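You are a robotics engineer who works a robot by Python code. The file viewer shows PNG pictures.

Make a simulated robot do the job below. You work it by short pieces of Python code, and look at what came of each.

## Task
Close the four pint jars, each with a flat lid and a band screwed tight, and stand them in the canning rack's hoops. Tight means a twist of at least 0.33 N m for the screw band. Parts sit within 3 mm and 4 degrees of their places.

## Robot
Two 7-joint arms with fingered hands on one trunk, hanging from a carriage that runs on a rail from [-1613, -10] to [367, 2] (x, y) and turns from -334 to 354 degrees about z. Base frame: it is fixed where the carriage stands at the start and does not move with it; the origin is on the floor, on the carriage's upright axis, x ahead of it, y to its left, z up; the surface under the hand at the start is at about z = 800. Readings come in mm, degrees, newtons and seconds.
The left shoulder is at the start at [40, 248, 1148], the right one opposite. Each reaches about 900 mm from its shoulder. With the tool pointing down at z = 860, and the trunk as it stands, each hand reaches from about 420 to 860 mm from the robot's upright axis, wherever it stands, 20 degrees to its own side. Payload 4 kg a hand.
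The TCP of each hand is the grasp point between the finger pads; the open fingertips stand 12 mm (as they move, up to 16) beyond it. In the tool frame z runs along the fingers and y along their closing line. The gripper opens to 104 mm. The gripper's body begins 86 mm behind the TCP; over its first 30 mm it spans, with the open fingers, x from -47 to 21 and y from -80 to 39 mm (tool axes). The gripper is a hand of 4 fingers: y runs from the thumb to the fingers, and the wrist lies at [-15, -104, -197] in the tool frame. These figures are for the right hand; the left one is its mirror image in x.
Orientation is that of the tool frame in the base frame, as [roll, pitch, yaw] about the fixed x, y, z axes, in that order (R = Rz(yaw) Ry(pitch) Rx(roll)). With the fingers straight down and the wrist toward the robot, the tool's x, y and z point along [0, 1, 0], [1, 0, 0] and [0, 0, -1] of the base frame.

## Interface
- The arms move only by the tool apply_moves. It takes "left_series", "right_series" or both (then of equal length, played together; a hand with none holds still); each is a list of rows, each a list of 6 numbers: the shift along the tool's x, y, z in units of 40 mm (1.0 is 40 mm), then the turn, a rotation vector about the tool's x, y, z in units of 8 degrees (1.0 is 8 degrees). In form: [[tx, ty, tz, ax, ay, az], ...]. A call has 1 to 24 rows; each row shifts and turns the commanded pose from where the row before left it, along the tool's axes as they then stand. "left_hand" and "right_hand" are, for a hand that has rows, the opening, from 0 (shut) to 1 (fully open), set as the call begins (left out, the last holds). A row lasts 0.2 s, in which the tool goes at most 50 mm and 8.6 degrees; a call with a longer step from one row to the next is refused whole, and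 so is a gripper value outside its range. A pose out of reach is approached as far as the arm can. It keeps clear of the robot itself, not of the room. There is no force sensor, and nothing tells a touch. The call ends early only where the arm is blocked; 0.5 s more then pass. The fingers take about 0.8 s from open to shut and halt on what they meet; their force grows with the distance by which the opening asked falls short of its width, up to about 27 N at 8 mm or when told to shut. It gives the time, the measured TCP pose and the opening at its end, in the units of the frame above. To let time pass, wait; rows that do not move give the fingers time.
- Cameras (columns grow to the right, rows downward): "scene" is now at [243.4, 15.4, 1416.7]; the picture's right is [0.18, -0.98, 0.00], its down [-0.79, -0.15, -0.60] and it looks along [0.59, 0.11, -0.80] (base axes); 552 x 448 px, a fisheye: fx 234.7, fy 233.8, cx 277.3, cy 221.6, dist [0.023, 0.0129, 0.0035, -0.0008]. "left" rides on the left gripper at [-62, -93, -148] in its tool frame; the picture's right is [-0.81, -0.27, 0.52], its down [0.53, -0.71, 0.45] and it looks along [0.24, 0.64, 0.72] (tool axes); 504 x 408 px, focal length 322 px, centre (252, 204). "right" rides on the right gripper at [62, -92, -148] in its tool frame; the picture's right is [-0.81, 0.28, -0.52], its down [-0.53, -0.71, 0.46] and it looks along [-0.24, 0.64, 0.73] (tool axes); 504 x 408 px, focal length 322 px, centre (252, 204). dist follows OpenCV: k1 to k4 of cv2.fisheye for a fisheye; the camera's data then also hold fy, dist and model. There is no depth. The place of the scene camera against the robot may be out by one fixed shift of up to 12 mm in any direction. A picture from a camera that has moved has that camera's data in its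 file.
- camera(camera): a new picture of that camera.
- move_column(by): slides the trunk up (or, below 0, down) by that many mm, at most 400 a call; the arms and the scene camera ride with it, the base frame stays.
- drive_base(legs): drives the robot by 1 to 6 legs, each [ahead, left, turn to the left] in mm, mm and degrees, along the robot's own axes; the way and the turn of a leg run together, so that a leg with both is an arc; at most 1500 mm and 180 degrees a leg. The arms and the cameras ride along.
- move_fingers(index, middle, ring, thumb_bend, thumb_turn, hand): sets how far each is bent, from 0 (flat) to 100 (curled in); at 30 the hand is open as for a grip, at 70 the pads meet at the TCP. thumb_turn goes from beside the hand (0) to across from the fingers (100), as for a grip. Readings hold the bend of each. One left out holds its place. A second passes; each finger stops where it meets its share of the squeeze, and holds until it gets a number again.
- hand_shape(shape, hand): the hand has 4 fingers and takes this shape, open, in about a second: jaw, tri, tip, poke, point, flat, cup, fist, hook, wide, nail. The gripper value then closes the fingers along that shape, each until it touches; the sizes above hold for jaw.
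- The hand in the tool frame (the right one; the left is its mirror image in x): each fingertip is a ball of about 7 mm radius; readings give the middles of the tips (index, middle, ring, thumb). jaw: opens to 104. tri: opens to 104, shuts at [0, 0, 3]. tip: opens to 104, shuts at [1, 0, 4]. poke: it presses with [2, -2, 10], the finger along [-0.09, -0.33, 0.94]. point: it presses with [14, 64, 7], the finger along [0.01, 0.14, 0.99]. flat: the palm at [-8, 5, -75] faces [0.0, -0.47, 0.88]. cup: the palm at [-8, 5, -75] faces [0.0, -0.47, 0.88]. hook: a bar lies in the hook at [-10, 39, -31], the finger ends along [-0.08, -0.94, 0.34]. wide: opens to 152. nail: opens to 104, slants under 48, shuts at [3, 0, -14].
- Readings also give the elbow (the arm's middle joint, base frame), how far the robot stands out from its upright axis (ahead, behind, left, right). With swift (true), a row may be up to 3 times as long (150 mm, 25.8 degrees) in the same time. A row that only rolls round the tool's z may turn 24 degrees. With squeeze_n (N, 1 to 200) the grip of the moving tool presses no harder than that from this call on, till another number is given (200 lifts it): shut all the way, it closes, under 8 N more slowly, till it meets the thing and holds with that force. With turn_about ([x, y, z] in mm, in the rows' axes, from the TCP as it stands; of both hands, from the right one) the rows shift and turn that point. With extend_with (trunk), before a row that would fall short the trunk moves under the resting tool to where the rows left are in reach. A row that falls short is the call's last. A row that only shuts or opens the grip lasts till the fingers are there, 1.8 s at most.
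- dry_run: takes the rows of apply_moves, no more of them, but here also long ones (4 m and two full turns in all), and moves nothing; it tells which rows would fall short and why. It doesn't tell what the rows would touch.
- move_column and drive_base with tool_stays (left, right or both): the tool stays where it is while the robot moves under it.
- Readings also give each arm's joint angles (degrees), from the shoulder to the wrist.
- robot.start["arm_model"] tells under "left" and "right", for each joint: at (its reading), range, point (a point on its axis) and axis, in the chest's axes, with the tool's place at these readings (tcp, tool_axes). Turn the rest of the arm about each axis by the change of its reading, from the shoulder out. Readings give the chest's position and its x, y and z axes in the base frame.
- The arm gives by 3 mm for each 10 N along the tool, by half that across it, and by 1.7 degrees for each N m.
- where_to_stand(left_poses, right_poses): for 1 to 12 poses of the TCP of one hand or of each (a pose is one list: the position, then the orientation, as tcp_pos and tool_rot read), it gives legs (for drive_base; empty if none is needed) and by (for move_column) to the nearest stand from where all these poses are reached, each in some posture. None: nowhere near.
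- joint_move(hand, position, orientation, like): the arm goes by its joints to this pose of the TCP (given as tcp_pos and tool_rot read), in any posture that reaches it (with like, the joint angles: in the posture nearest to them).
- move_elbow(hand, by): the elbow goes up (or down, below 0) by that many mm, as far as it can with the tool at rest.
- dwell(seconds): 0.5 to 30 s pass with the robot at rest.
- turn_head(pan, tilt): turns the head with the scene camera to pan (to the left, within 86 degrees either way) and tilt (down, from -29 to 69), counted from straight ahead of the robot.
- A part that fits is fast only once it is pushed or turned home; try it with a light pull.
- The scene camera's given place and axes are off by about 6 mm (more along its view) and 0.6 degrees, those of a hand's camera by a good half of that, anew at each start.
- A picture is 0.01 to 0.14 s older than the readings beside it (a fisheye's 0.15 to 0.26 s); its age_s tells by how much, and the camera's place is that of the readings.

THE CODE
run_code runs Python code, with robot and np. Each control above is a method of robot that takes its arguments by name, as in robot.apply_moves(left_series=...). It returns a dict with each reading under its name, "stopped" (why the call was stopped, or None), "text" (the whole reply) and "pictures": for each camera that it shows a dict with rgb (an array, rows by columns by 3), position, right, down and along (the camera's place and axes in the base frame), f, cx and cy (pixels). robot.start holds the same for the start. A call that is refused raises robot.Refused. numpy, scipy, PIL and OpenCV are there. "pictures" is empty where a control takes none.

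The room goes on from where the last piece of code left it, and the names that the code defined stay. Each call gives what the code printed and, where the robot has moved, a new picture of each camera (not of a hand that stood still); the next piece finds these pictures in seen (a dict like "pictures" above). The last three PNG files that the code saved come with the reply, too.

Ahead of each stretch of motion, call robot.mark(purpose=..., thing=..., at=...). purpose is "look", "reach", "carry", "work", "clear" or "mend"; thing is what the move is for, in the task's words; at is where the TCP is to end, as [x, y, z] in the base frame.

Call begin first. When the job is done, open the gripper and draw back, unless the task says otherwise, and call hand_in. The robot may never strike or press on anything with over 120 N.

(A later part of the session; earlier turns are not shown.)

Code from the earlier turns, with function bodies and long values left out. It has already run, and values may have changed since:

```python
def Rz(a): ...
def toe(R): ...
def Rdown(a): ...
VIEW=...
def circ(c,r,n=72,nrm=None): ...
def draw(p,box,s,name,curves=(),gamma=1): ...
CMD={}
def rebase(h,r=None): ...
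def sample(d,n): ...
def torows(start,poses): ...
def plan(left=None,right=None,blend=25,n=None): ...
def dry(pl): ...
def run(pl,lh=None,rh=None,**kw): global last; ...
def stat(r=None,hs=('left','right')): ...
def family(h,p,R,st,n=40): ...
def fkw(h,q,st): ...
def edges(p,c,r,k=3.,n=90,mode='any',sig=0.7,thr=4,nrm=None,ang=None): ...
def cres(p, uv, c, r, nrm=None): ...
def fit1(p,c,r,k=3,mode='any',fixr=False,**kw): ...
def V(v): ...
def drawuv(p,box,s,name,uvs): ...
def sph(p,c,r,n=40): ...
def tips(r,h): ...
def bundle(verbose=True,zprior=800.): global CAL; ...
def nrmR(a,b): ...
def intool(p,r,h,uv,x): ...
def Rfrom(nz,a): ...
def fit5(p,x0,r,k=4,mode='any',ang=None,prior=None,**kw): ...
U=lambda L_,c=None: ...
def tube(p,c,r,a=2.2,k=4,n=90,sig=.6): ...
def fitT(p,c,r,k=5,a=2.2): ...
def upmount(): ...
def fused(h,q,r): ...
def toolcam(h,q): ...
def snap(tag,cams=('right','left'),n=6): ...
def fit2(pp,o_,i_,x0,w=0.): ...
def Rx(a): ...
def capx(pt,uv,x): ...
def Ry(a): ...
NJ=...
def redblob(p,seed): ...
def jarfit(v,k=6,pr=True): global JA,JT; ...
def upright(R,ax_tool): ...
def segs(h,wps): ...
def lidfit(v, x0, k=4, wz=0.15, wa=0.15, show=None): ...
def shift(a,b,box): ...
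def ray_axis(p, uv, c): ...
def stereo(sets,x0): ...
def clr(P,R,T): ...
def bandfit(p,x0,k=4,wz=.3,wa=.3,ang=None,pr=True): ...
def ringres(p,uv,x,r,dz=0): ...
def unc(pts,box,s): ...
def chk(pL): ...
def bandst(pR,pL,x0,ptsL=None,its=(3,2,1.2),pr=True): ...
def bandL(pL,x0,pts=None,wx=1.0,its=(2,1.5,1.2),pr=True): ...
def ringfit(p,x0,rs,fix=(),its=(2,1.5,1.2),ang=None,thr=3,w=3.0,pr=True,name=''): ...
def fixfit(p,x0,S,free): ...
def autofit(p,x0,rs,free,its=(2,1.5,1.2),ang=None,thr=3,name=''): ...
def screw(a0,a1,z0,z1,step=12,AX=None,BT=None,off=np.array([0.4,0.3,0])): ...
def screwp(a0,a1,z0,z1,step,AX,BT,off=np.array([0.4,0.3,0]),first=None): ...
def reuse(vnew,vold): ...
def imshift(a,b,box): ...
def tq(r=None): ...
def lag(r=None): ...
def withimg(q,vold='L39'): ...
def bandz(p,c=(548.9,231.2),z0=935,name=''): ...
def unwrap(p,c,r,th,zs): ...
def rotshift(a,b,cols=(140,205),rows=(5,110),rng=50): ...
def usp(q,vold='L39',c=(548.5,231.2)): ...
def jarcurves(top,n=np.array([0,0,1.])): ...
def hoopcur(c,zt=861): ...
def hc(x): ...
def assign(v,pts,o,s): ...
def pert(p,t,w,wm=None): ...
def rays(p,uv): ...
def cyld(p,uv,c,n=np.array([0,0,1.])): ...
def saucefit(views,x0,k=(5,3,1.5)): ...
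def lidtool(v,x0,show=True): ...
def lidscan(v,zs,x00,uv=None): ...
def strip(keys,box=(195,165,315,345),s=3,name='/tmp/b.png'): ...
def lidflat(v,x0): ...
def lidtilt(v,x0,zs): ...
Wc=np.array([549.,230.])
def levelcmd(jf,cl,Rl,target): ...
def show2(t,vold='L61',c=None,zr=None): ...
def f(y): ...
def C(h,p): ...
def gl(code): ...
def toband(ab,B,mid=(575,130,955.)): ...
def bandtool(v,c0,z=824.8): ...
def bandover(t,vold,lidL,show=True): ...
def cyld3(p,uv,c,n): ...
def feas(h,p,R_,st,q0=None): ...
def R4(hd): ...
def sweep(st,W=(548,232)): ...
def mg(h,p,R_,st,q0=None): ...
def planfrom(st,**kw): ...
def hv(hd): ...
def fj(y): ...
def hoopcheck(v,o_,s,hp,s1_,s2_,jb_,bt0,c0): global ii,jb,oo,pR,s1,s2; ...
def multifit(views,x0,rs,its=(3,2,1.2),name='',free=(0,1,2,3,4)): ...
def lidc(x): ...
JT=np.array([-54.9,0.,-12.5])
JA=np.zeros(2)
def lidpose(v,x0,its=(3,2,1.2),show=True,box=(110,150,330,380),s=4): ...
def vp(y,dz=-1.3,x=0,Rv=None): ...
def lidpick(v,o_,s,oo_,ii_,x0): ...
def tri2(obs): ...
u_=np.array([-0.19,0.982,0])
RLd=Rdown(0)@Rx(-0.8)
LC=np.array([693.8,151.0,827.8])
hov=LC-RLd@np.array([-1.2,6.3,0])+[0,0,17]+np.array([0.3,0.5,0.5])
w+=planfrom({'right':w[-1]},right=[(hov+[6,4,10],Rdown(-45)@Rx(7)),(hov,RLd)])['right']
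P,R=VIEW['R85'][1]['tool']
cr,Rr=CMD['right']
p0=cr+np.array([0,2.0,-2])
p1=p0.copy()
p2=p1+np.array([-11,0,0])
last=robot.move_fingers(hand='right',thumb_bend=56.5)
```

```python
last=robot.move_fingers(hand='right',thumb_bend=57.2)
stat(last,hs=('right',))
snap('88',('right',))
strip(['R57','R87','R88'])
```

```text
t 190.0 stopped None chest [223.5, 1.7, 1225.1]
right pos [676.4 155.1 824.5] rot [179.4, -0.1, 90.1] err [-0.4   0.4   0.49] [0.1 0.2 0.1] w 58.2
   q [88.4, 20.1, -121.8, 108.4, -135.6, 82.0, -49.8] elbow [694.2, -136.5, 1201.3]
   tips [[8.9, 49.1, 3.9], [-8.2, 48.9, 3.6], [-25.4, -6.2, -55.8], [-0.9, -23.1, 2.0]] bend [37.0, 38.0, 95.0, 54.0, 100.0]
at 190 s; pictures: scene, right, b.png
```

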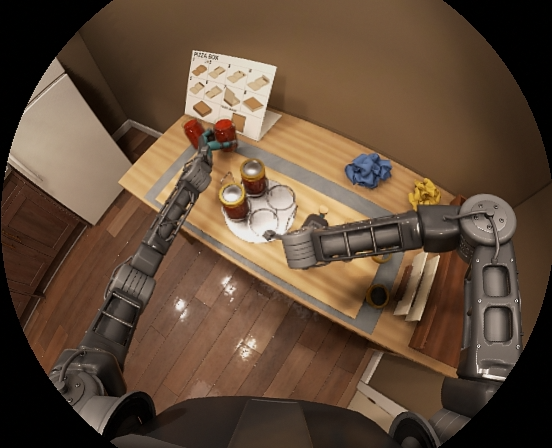

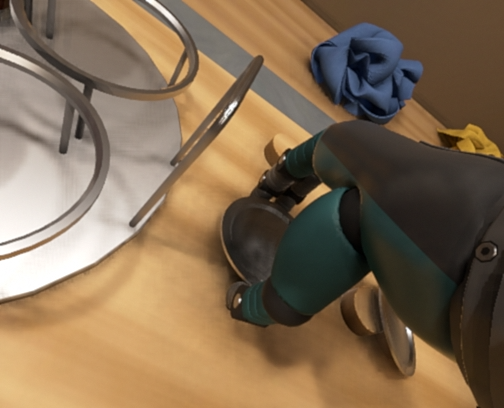

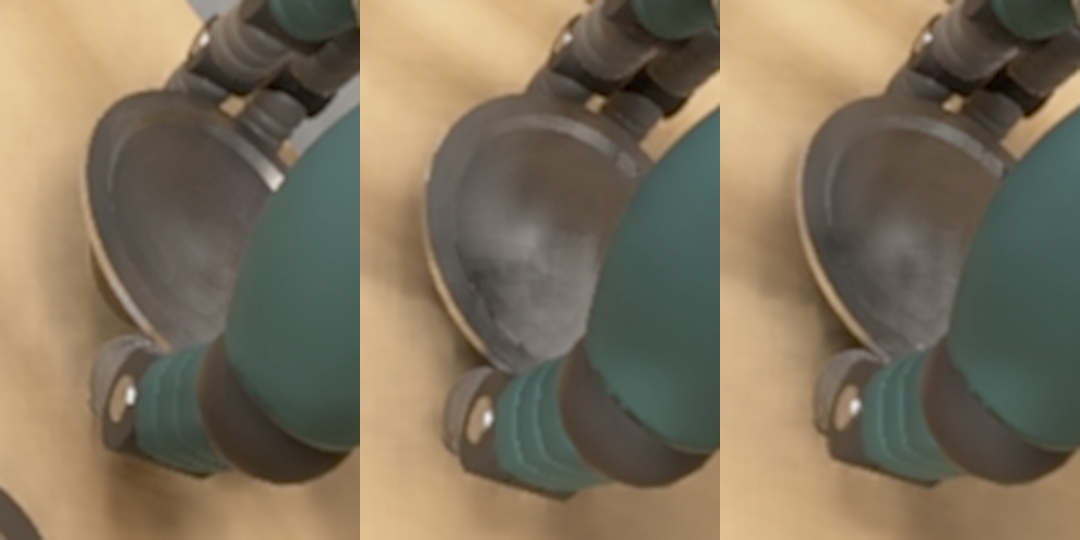

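```python
cr,Rr=CMD['right']
robot.mark(purpose='carry',thing='flat lid to jar 3',at=(cr+[0,0,7]).tolist())
r=run({'right':segs('right',[(cr+[0,0,7],Rr,2)])})
stat(hs=('right',))
snap('89',('right',))
strip(['R58','R88','R89'])
res=lidtilt('R89',(-3,13.5,-6.5),(-5.5,-7,-8.5))
```

```text
t 191.4 stopped None chest [223.5, 1.7, 1225.1]
right pos [676.6 155.5 830.3] rot [179.4, -0.1, 90.1] err [-0.2   0.8  -0.71] [0.1 0.2 0.1] w 58.0
   q [89.2, 20.5, -121.3, 109.2, -134.9, 82.4, -50.1] elbow [690.2, -138.8, 1206.7]
   tips [[8.9, 49.1, 3.9], [-8.2, 48.9, 3.6], [-25.4, -6.2, -55.8], [1.2, -23.0, 1.7]] bend [37.0, 38.0, 95.0, 54.0, 100.0]
lid [689.57 151.67 836.62   1.63   3.72] inl 72 of 83
[-3.5 13.8 -5.5] n [-1.6  3.9] cost 48.3 68
[-3.2 12.7 -7. ] n [-1.5  4.5] cost 48.1 69
[-2.8 11.6 -8.5] n [-1.7  5. ] cost 50.3 67
at 191 s; pictures: scene, right, b.png
```

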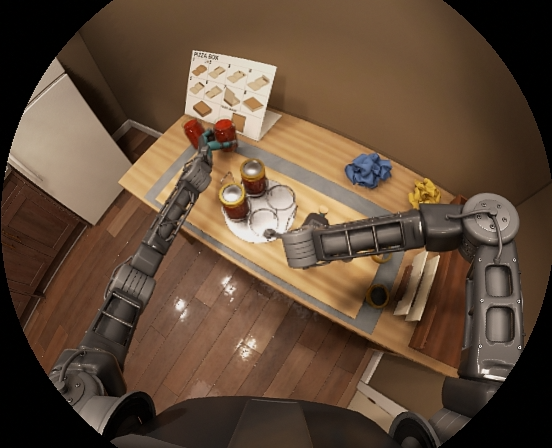

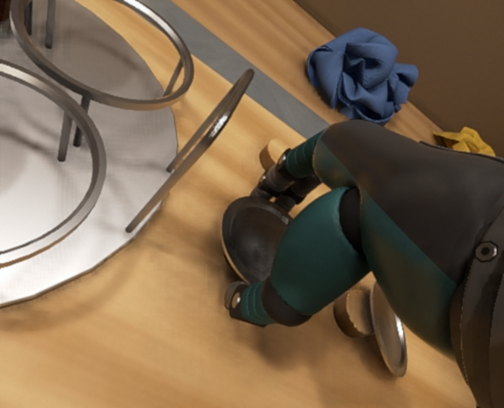

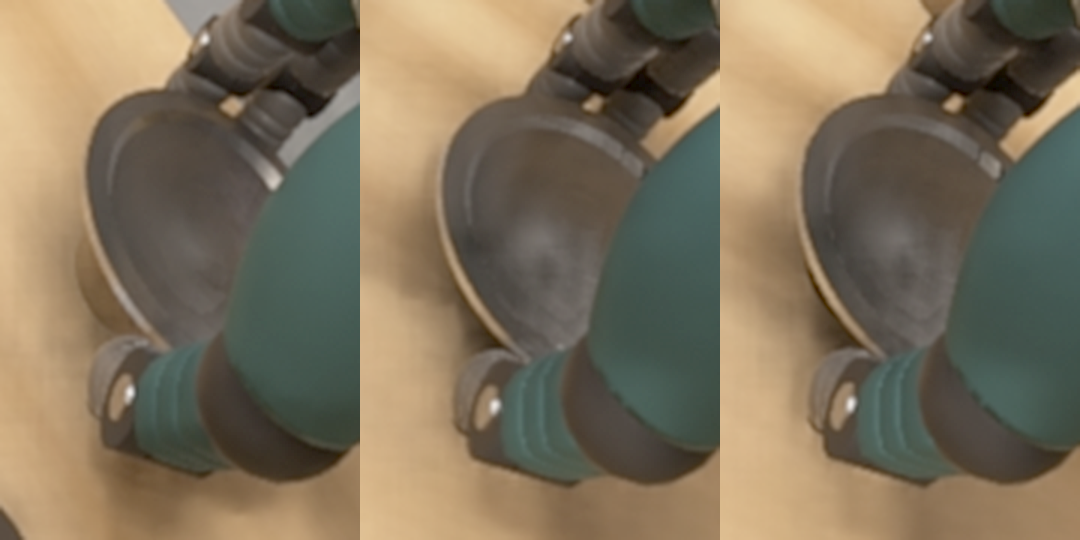

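```python
cl,Rl=CMD['left']; cr,Rr=CMD['right']
dj3=Rl@np.array([-55.2,-2.5,-12.4]); 
Rl2=Rz(-18)@Rl; dj=(Rl2@np.array([-55.2,-2.5,-12.4]))[:2]+np.array([1.5,0.0])
RC=Rdown(25)@Ry(-4.5)
pl=plan(left=[(np.array([720,582,cl[2]]),Rl),(np.array([600,572,cl[2]]),Rz(-10)@Rl),(np.array([528,500,cl[2]]),Rl2),(np.array([527,290,cl[2]]),Rl2),(np.r_[Wc-dj,cl[2]-30],Rl2,1.5)],
        right=[(cr+[0,0,35],Rr@Ry(-3),1.6),(np.array([650,160,945.]),Rdown(12)@Ry(-4.5)),(np.array([590,195,985.]),RC,1.3)],blend=35,n=21)
print(len(pl['left']),dry(pl))
for (p_,_),(q_,R_) in zip(pl['left'],pl['right']): print(np.round(p_),np.round(q_),round(toe(R_)[2]-90))
```

```text
21 every row is in reach
left fingertips at the last pose, as now bent (base frame): [[569.0, 267.0, 874.0], [564.0, 269.0, 858.0], [556.0, 273.0, 844.0], [524.0, 193.0, 868.0]]
right fingertips at the last pose, as now bent (base frame): [[631.0, 224.0, 980.0], [638.0, 208.0, 981.0], [592.0, 173.0, 1041.0], [569.0, 186.0, 982.0]]
[806. 571. 900.] [677. 155. 837.] 0
[781. 574. 900.] [677. 155. 843.] 0
[753. 578. 900.] [677. 155. 850.] 0
[724. 580. 900.] [676. 155. 857.] 0
[694. 580. 900.] [675. 155. 865.] 0
[662. 577. 900.] [673. 155. 875.] 1
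[630. 574. 900.] [670. 156. 886.] 3
[599. 566. 900.] [666. 157. 898.] 5
[573. 545. 900.] [662. 158. 910.] 7
[549. 521. 900.] [658. 159. 922.] 9
[531. 494. 900.] [653. 160. 933.] 10
[528. 461. 900.] [647. 162. 942.] 12
[528. 427. 900.] [641. 165. 950.] 14
[527. 394. 900.] [634. 169. 955.] 15
[527. 361. 900.] [627. 173. 960.] 17
[527. 330. 900.] [620. 177. 965.] 18
[528. 301. 899.] [613. 181. 969.] 20
[531. 279. 894.] [607. 185. 974.] 21
[535. 263. 886.] [601. 189. 978.] 23
[540. 248. 878.] [595. 192. 982.] 24
[544. 235. 870.] [590. 195. 985.] 25
at 191 s; pictures: scene
```

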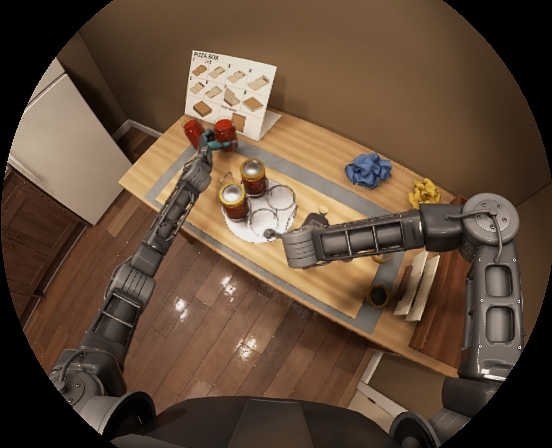

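```python
robot.mark(purpose='carry',thing='jar 3 (left hand) and its flat lid (right hand) to the closing spot',at=[590,195,985])
r=run(pl)
stat()
snap('90')
jf=jarfit('L90')
strip(['R89','R90'],box=(205,170,305,310),s=4)
x=autofit(V('R90'),np.r_[jf[0],0,0],[(28.8,0)],(0,1),its=(4,2,1.2),name='sauce R')
```

```text
t 196.1 stopped None chest [223.8, 2.0, 1225.0]
left pos [545.2 235.4 868.9] rot [179.1, 72.0, 149.2] err [ 1.01  0.6  -1.6 ] [ 0.24 -0.14  0.06] w 75.5
   q [-31.6, 21.6, -25.4, 127.0, -42.1, -19.6, 126.0] elbow [-22.6, 275.7, 949.1]
   tips [[-4.3, 39.3, 3.7], [10.6, 38.8, 3.9], [28.3, 38.7, -0.3], [1.5, -46.9, 4.0]] bend [45.0, 45.0, 46.0, 37.0, 99.0]
right pos [590.5 195.7 985.1] rot [180.0, 4.7, 115.1] err [0.5 0.7 0.1] [-0.18 -0.08  0.1 ] w 58.0
   q [105.5, 17.7, -109.3, 123.1, -120.0, 85.6, -70.1] elbow [680.5, -126.5, 1300.7]
   tips [[8.9, 49.1, 3.9], [-8.2, 48.9, 3.6], [-25.4, -6.2, -55.8], [1.2, -23.0, 1.7]] bend [37.0, 38.0, 95.0, 54.0, 100.0]
L90 sauce tool [-54.2   -3.19 -12.87] axis [-54.88   0.59 -16.45] n 52 /60 | world [546.74 230.81 924.53] tilt deg [ 1.36 -0.38]
sauce R [547.32 232.17 924.53   0.     0.  ] inl 103 of 120
at 196 s; pictures: scene, right, left, b.png
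```

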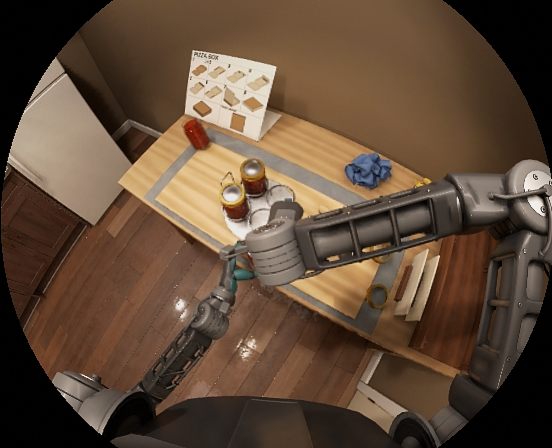

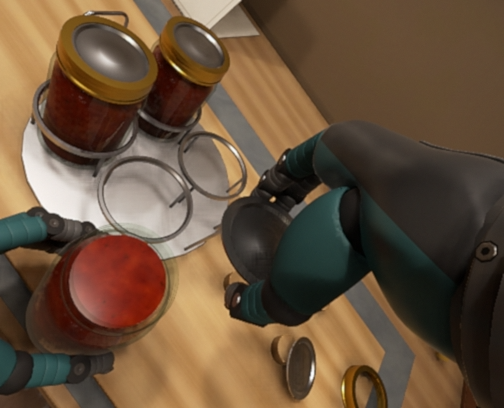

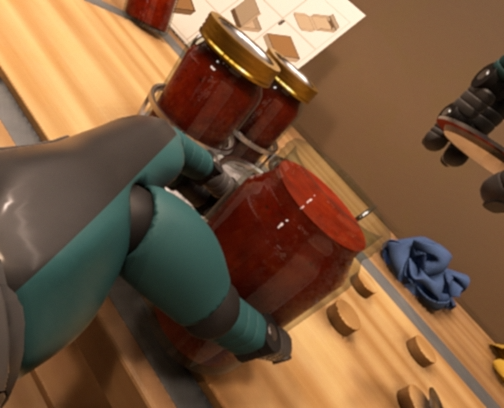

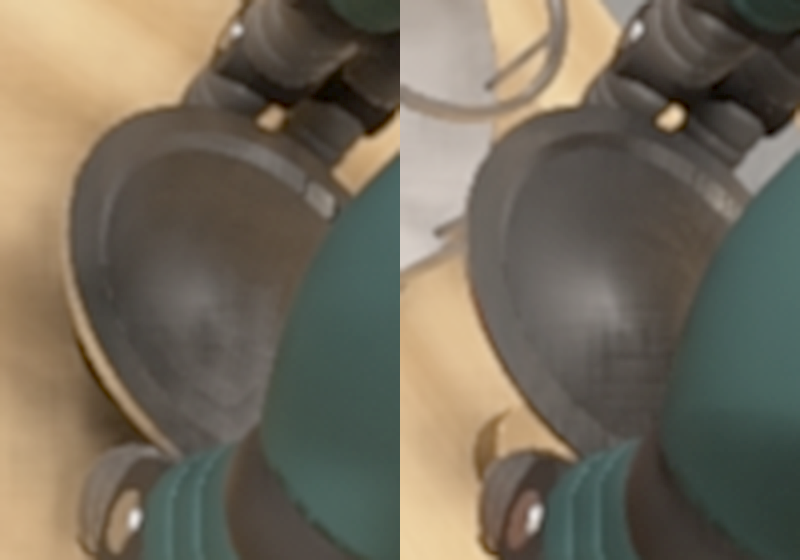

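```python
import inspect
print(CMD)
print(jf)
stat(last,['left','right'])
```

```text
{'left': (array([544.19, 234.8 , 870.5 ]), array([[-0.27,  0.5 ,  0.82],
       [ 0.15,  0.87, -0.48],
       [-0.95,  0.  , -0.31]])), 'right': (array([590., 195., 985.]), array([[-0.42,  0.91,  0.03],
       [ 0.9 ,  0.42, -0.07],
       [-0.08,  0.  , -1.  ]]))}
(array([546.74, 230.81, 924.53]), array([ 0.02, -0.01,  1.  ]))
t 196.1 stopped None chest [223.8, 2.0, 1225.0]
left pos [545.2 235.4 868.9] rot [179.1, 72.0, 149.2] err [ 1.01  0.6  -1.6 ] [ 0.24 -0.14  0.06] w 75.5
   q [-31.6, 21.6, -25.4, 127.0, -42.1, -19.6, 126.0] elbow [-22.6, 275.7, 949.1]
   tips [[-4.3, 39.3, 3.7], [10.6, 38.8, 3.9], [28.3, 38.7, -0.3], [1.5, -46.9, 4.0]] bend [45.0, 45.0, 46.0, 37.0, 99.0]
right pos [590.5 195.7 985.1] rot [180.0, 4.7, 115.1] err [0.5 0.7 0.1] [-0.18 -0.08  0.1 ] w 58.0
   q [105.5, 17.7, -109.3, 123.1, -120.0, 85.6, -70.1] elbow [680.5, -126.5, 1300.7]
   tips [[8.9, 49.1, 3.9], [-8.2, 48.9, 3.6], [-25.4, -6.2, -55.8], [1.2, -23.0, 1.7]] bend [37.0, 38.0, 95.0, 54.0, 100.0]
at 196 s; pictures: none, as the robot has not moved
```

```python
cl,Rl=CMD['left']
pl1,Rl1=levelcmd(jf,cl,Rl,[549,230,918.3])
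print(pl1, toe(Rl1))
Rh=Rdown(25)@Ry(-4)@Rx(1)
lt=np.array([-3.3,13.2,-6.4])
ph=np.array([548,232,967.])-Rh@lt
print(ph)
robot.mark(purpose='carry',thing='flat lid onto jar 3',at=[float(v) for v in ph])
pl=plan(left=[(pl1,Rl1)],right=[(np.r_[ph[:2]+[8,-8],975],Rh),(ph,Rh)],n=7)
r=run(pl); stat(r)
snap('91')
jf=jarfit('L91')
```

```text
[547.73 233.62 864.2 ] [178.78  73.36 148.83]
[534.73 228.97 960.62]
t 198.3 stopped None chest [223.7, 1.9, 1225.0]
left pos [548.1 234.1 863.5] rot [177.8, 73.4, 147.8] err [ 0.37  0.48 -0.7 ] [ 0.22 -0.18 -0.1 ] w 75.3
   q [-32.2, 18.8, -24.1, 124.8, -44.2, -15.6, 126.9] elbow [-22.1, 257.5, 946.4]
   tips [[-4.3, 39.3, 3.7], [10.6, 38.8, 3.9], [28.3, 38.7, -0.3], [1.5, -46.9, 4.0]] bend [45.0, 45.0, 46.0, 37.0, 99.0]
right pos [535.5 230.1 960.4] rot [-178.9, 3.8, 115.2] err [ 0.77  1.13 -0.22] [0.14 0.18 0.19] w 58.0
   q [101.5, 6.8, -108.4, 118.6, -119.6, 88.1, -63.6] elbow [661.6, -65.0, 1283.9]
   tips [[8.9, 49.1, 3.9], [-8.2, 48.9, 3.6], [-25.4, -6.2, -55.8], [1.2, -23.0, 1.7]] bend [37.0, 38.0, 95.0, 54.0, 100.0]
L91 sauce tool [-55.66  29.37  16.18] axis [-50.77  10.83 -24.25] n 25 /60 | world [589.92 244.   912.66] tilt deg [-2.5  13.22]
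at 198 s; pictures: scene, right, left
```

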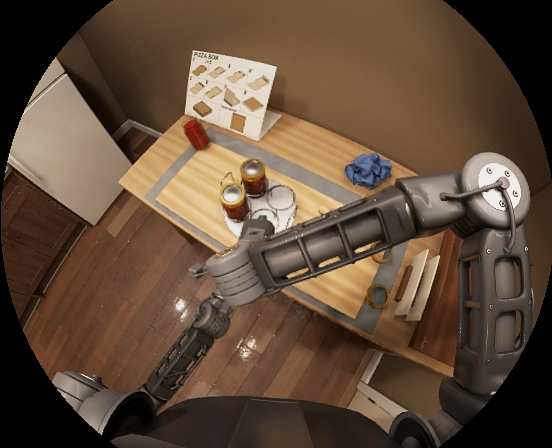

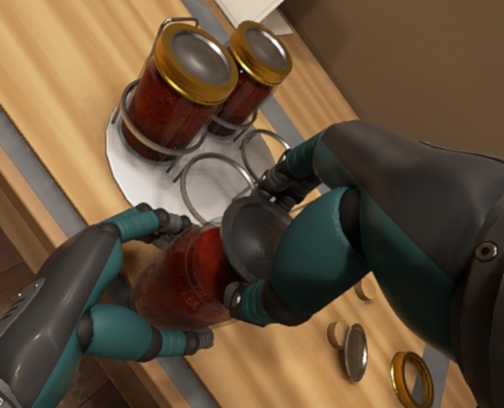

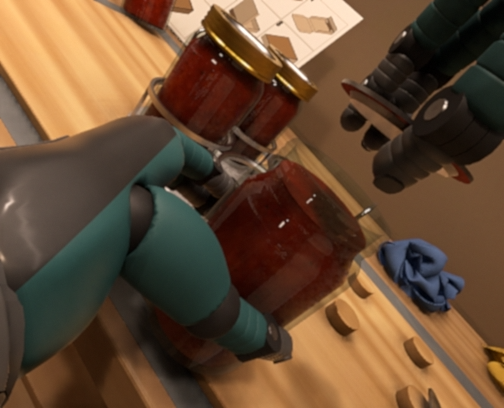

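```python
print(JT,JA)
P,R=VIEW['L91'][1]['tool']
ax=R@(NJ@nrmR(*JA))[:,2]
js=np.r_[P+R@JT,0,0]; print(js,np.degrees(ax[:2]))
pL=V('L91'); pR=V('R91')
x=lidflat('R91',lt)
draw(pL,(200,50,490,330),3,'/tmp/a.png',[circ(js[:3],28.8),circ(js[:3]+[0,0,11.8],33.1),circ(x[:3],32.8)],gamma=0.6)
draw(pR,(120,160,330,350),4,'/tmp/b.png',[circ(js[:3]+[0,1.7,11.8],33.1),circ(js[:3]+[0,1.7,0],28.8),circ(x[:3],32.8)],gamma=0.6)
```

```text
[-54.2   -3.19 -12.87] [-0.59  0.78]
[549.1  229.91 919.16   0.     0.  ] [-0.15  0.01]
lid [549.97 234.21 967.02   0.     0.  ] inl 40 of 64
lid [551.01 234.39 965.73   0.     0.  ] inl 39 of 61
[-2.59 15.27 -6.49] [-2.78 16.32 -5.21]
at 198 s; pictures: a.png, b.png
```

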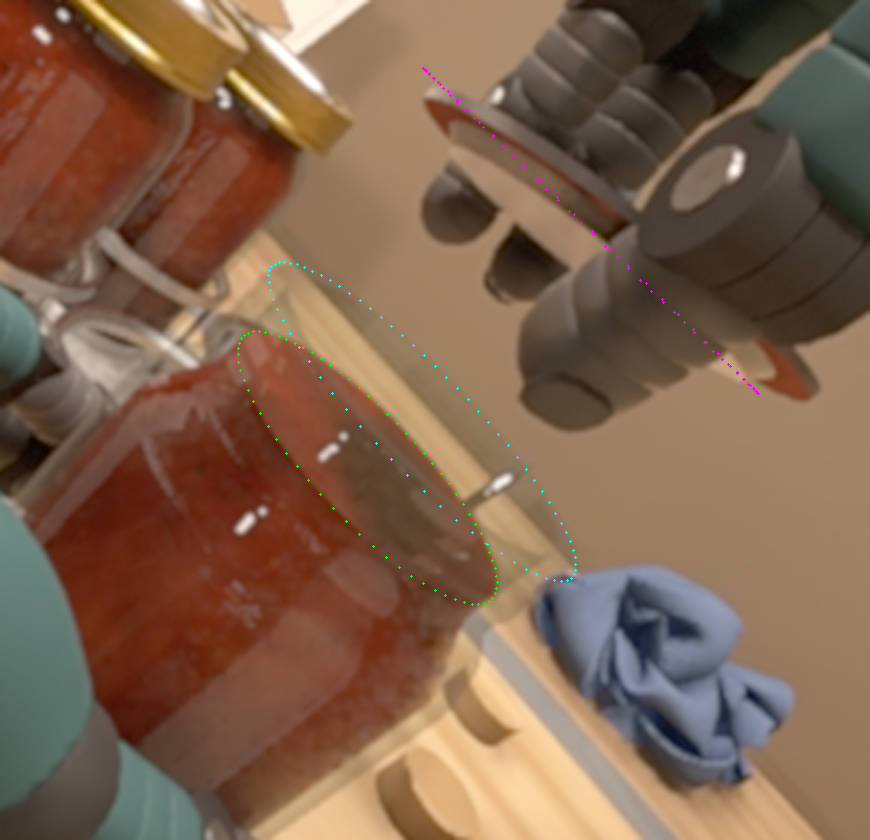

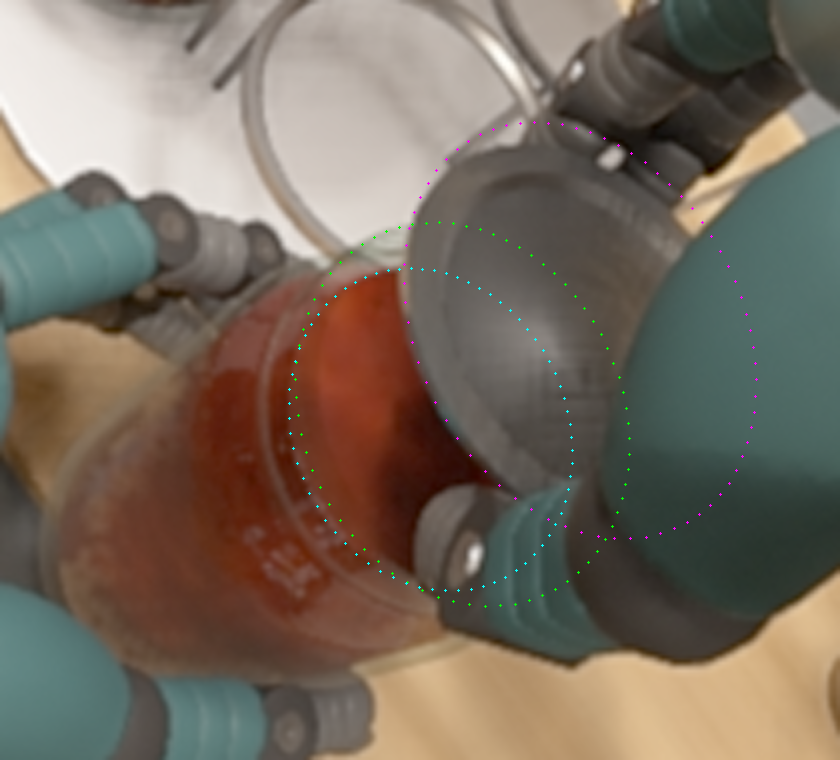

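```python
P,R=VIEW['R91'][1]['tool']
for t0 in [(0,0),(5,3),(8,4)]:
    x=np.r_[P+R@lt,t0]
    try:
        x=autofit(pR,x,[(32.8,0),(27.8,0)],(0,1,3,4),its=(3,2,1.5,1.2),name='lid')
        print(R.T@(x[:3]-P), np.degrees(R.T@nrmR(x[3],x[4])[:,2]))
    except Exception as e: print(e)
print(imshift(V('R90'),V('R91'),(222,200,262,280)))
draw(pR,(190,160,330,330),5,'/tmp/b.png',[circ(x[:3],32.8,nrm=nrmR(x[3],x[4])),circ(x[:3],27.8,nrm=nrmR(x[3],x[4]))],gamma=0.6)
draw(V('R90'),(190,160,330,330),5,'/tmp/c.png',[],gamma=0.6)
draw(pL,(300,50,490,230),4,'/tmp/a.png',[circ(x[:3],32.8,nrm=nrmR(x[3],x[4]))],gamma=0.6)
```

```text
lid [550.04 231.9  967.02   0.16  -1.12] inl 38 of 63
[-4.71 14.35 -6.33] [ -3.48  -2.14 -57.15]
lid [550.04 231.9  967.02   0.16  -1.12] inl 38 of 63
[-4.71 14.35 -6.33] [ -3.48  -2.14 -57.15]
lid [547.52 233.62 967.02  12.31   2.85] inl 31 of 55
[-2.08 12.8  -6.47] [-15.93  -3.66 -54.91]
[-0.36  0.83]
at 198 s; pictures: b.png, c.png, a.png
```

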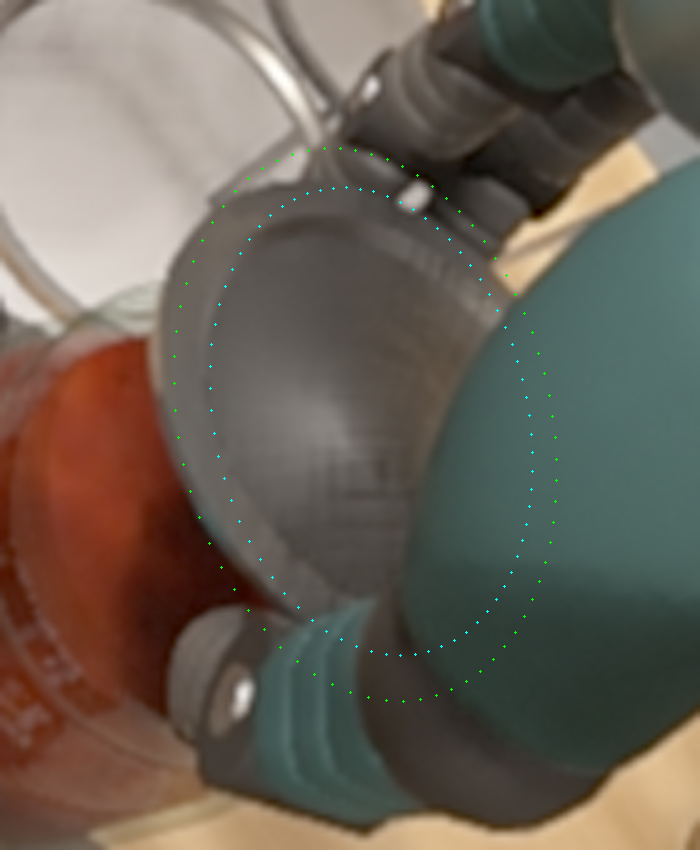

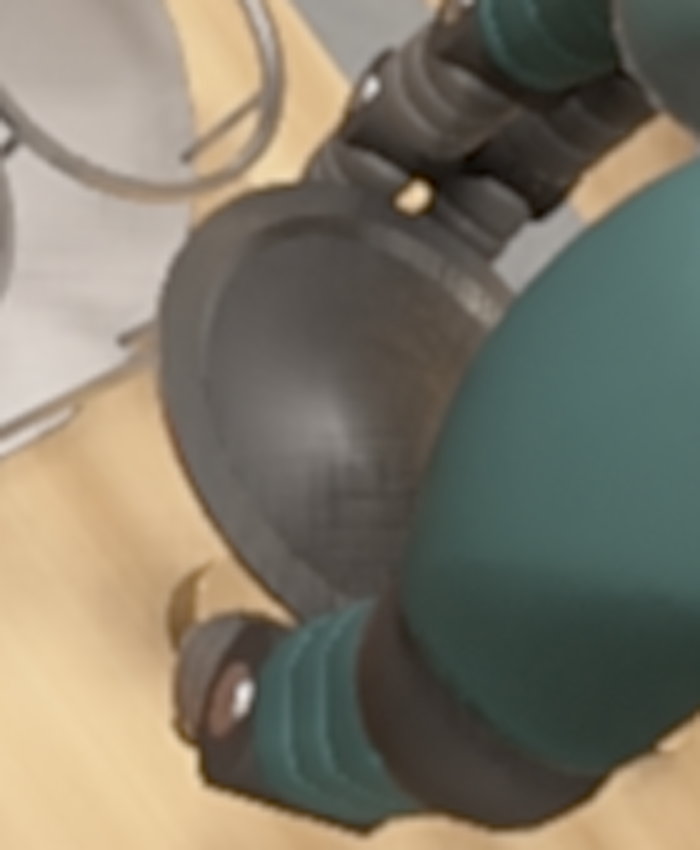

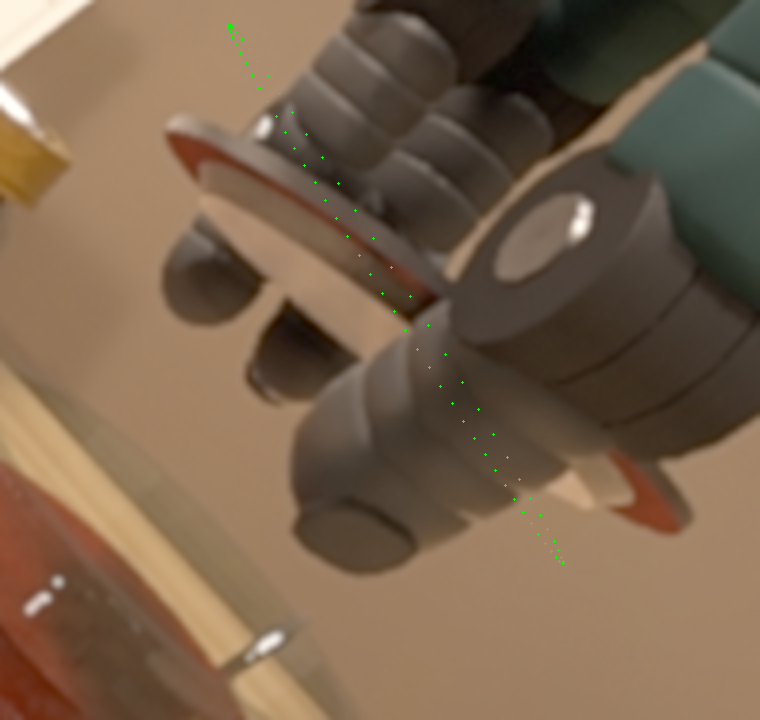

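```python
JR=np.array([549.4,231.5]); RIMZ=931.3
Rt=Rdown(25)@Ry(-2.5)@Rx(9)
Q=np.array([-2.4,9.7,3.6]); T=np.array([1.7,-22,12.5])
pt=np.r_[JR,0]-Rt@Q; pt[2]=RIMZ+1-(Rt@T)[2]
print(pt)
err=np.array([0.7,1.0,0])
robot.mark(purpose='carry',thing='flat lid onto jar 3',at=[float(v) for v in pt])
r=run(plan(right=[(pt-err+[0,0,7],Rt),(pt-err,Rt)],n=5)); stat(r,['right'])
snap('92')
pL=reuse('L92','L91'); pR=V('R92')
draw(pL,(230,80,450,300),4,'/tmp/a.png',[circ(js[:3]+[0,0,11.8],33.1)],gamma=0.6)
draw(pR,(160,160,330,350),5,'/tmp/b.png',[circ(np.r_[JR,RIMZ],33.1)],gamma=0.6)
```

```text
[540.12 230.06 941.27]
t 199.7 stopped None chest [223.7, 1.8, 1225.0]
right pos [539.4 228.6 941.8] rot [-171.2, 2.5, 115.0] err [-0.02 -0.46  0.53] [ 0.08 -0.18  0.01] w 58.0
   q [98.4, 9.7, -108.0, 115.2, -116.1, 83.0, -68.7] elbow [673.7, -78.5, 1263.1]
   tips [[8.9, 49.1, 3.9], [-8.2, 48.9, 3.6], [-25.4, -6.2, -55.8], [1.2, -23.0, 1.7]] bend [37.0, 38.0, 95.0, 54.0, 100.0]
at 200 s; pictures: scene, right, a.png, b.png
```

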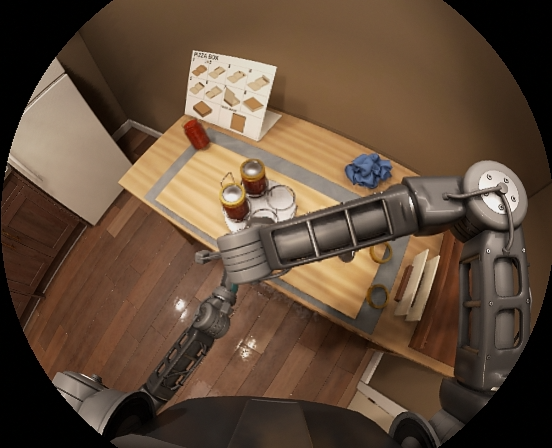

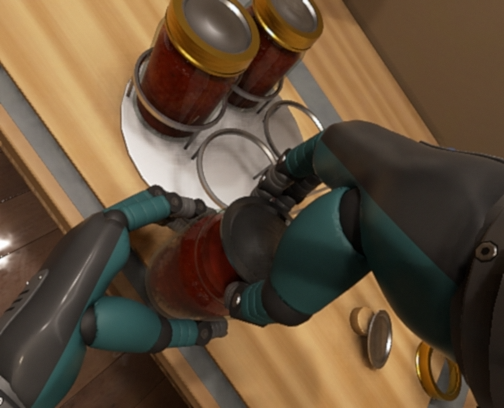

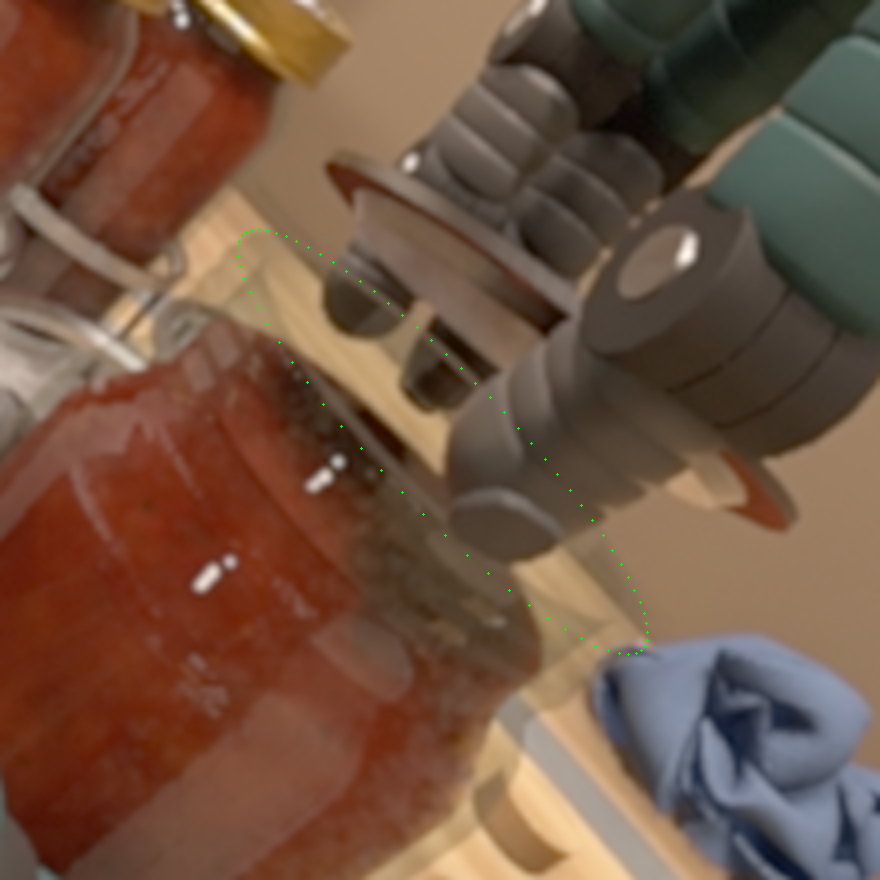

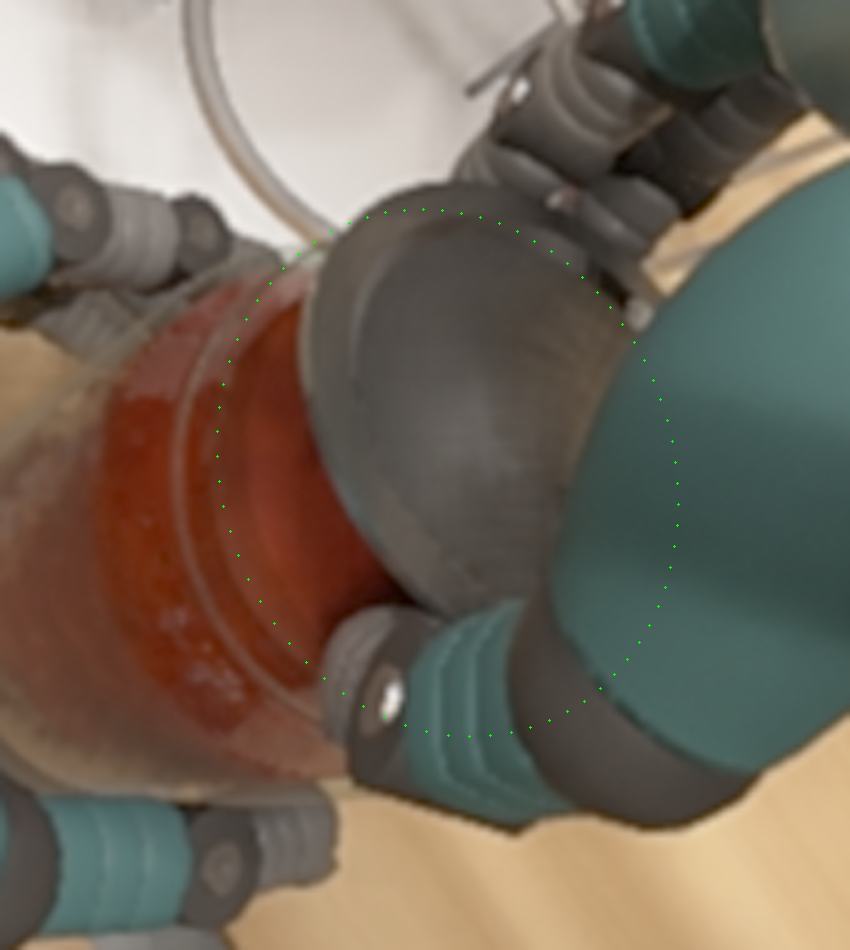

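```python
strip(['L62','L63','L92'],box=(230,80,450,300),s=3,name='/tmp/a.png')
strip(['R62','R63','R92'],box=(170,170,310,350),s=4,name='/tmp/b.png')
```

```text
at 200 s; pictures: a.png, b.png
```

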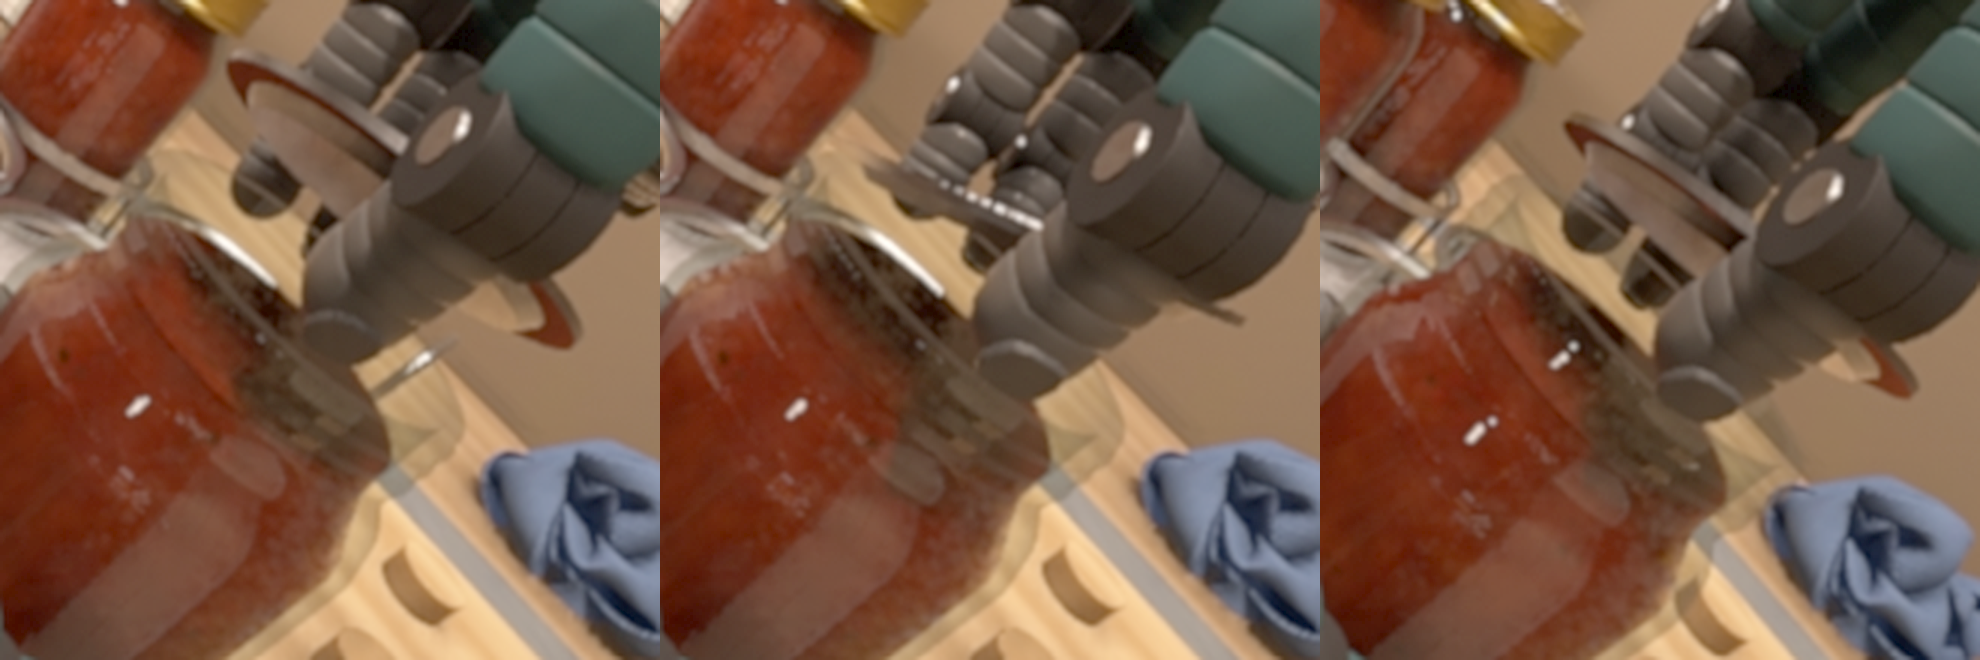

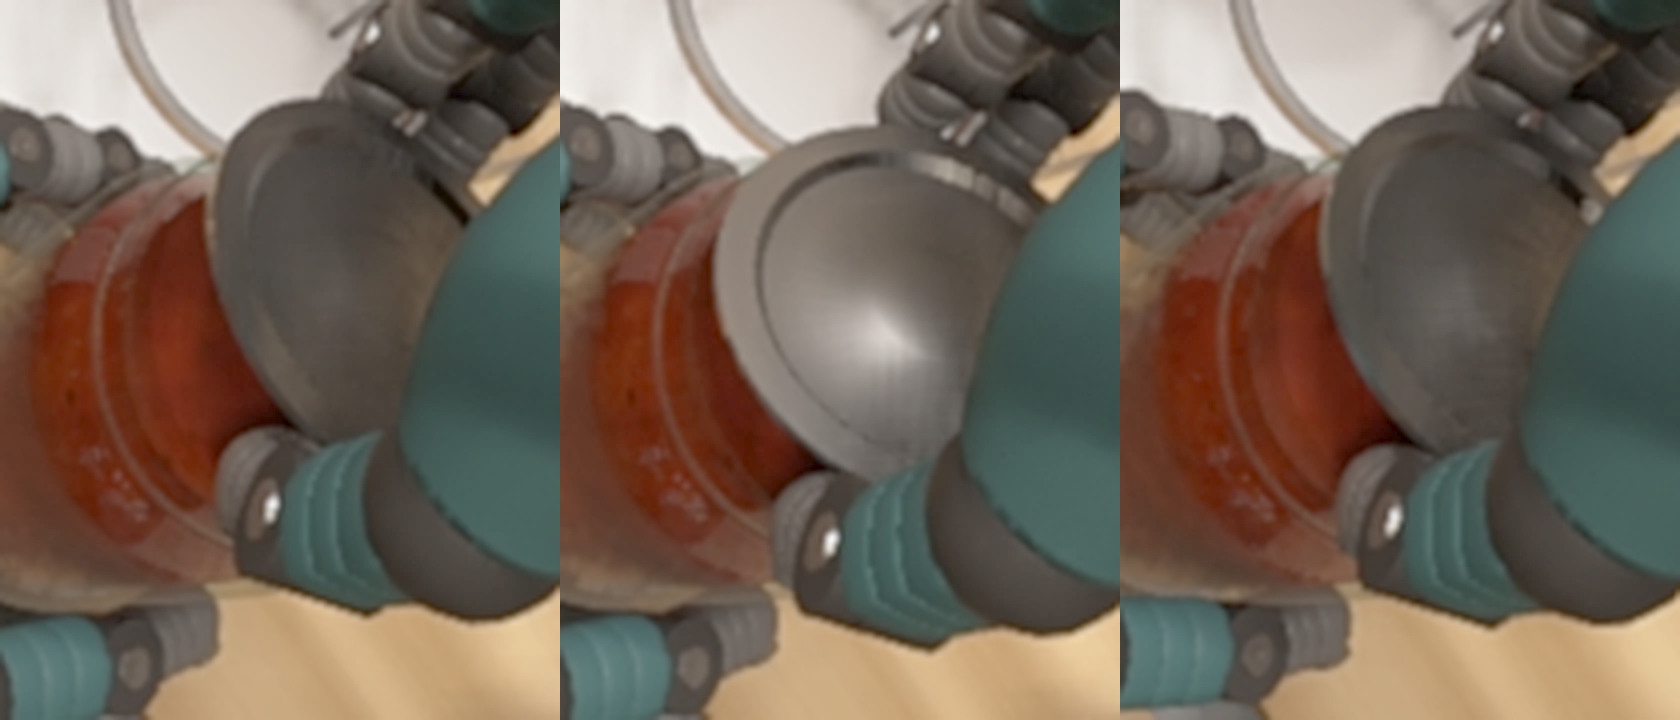

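```python
robot.mark(purpose='carry',thing='flat lid onto jar 3',at=[float(v) for v in pt])
last=robot.move_fingers(thumb_bend=55.0,hand='right'); print(last['right_fingertips'])
snap('93',n=3)
last=robot.move_fingers(thumb_bend=52.5,hand='right'); print(last['right_fingertips'])
snap('94')
strip(['L93','L94'],box=(230,80,450,300),s=3,name='/tmp/a.png')
strip(['R93','R94','R64'],box=(170,170,310,350),s=4,name='/tmp/b.png')
```

```text
[[8.9, 49.1, 3.9], [-8.2, 48.9, 3.6], [-25.4, -6.2, -55.8], [-0.2, -27.1, 3.7]]
[[8.9, 49.1, 3.9], [-8.2, 48.9, 3.6], [-25.4, -6.2, -55.8], [-0.1, -31.0, 2.6]]
at 202 s; pictures: scene, right, a.png, b.png
```

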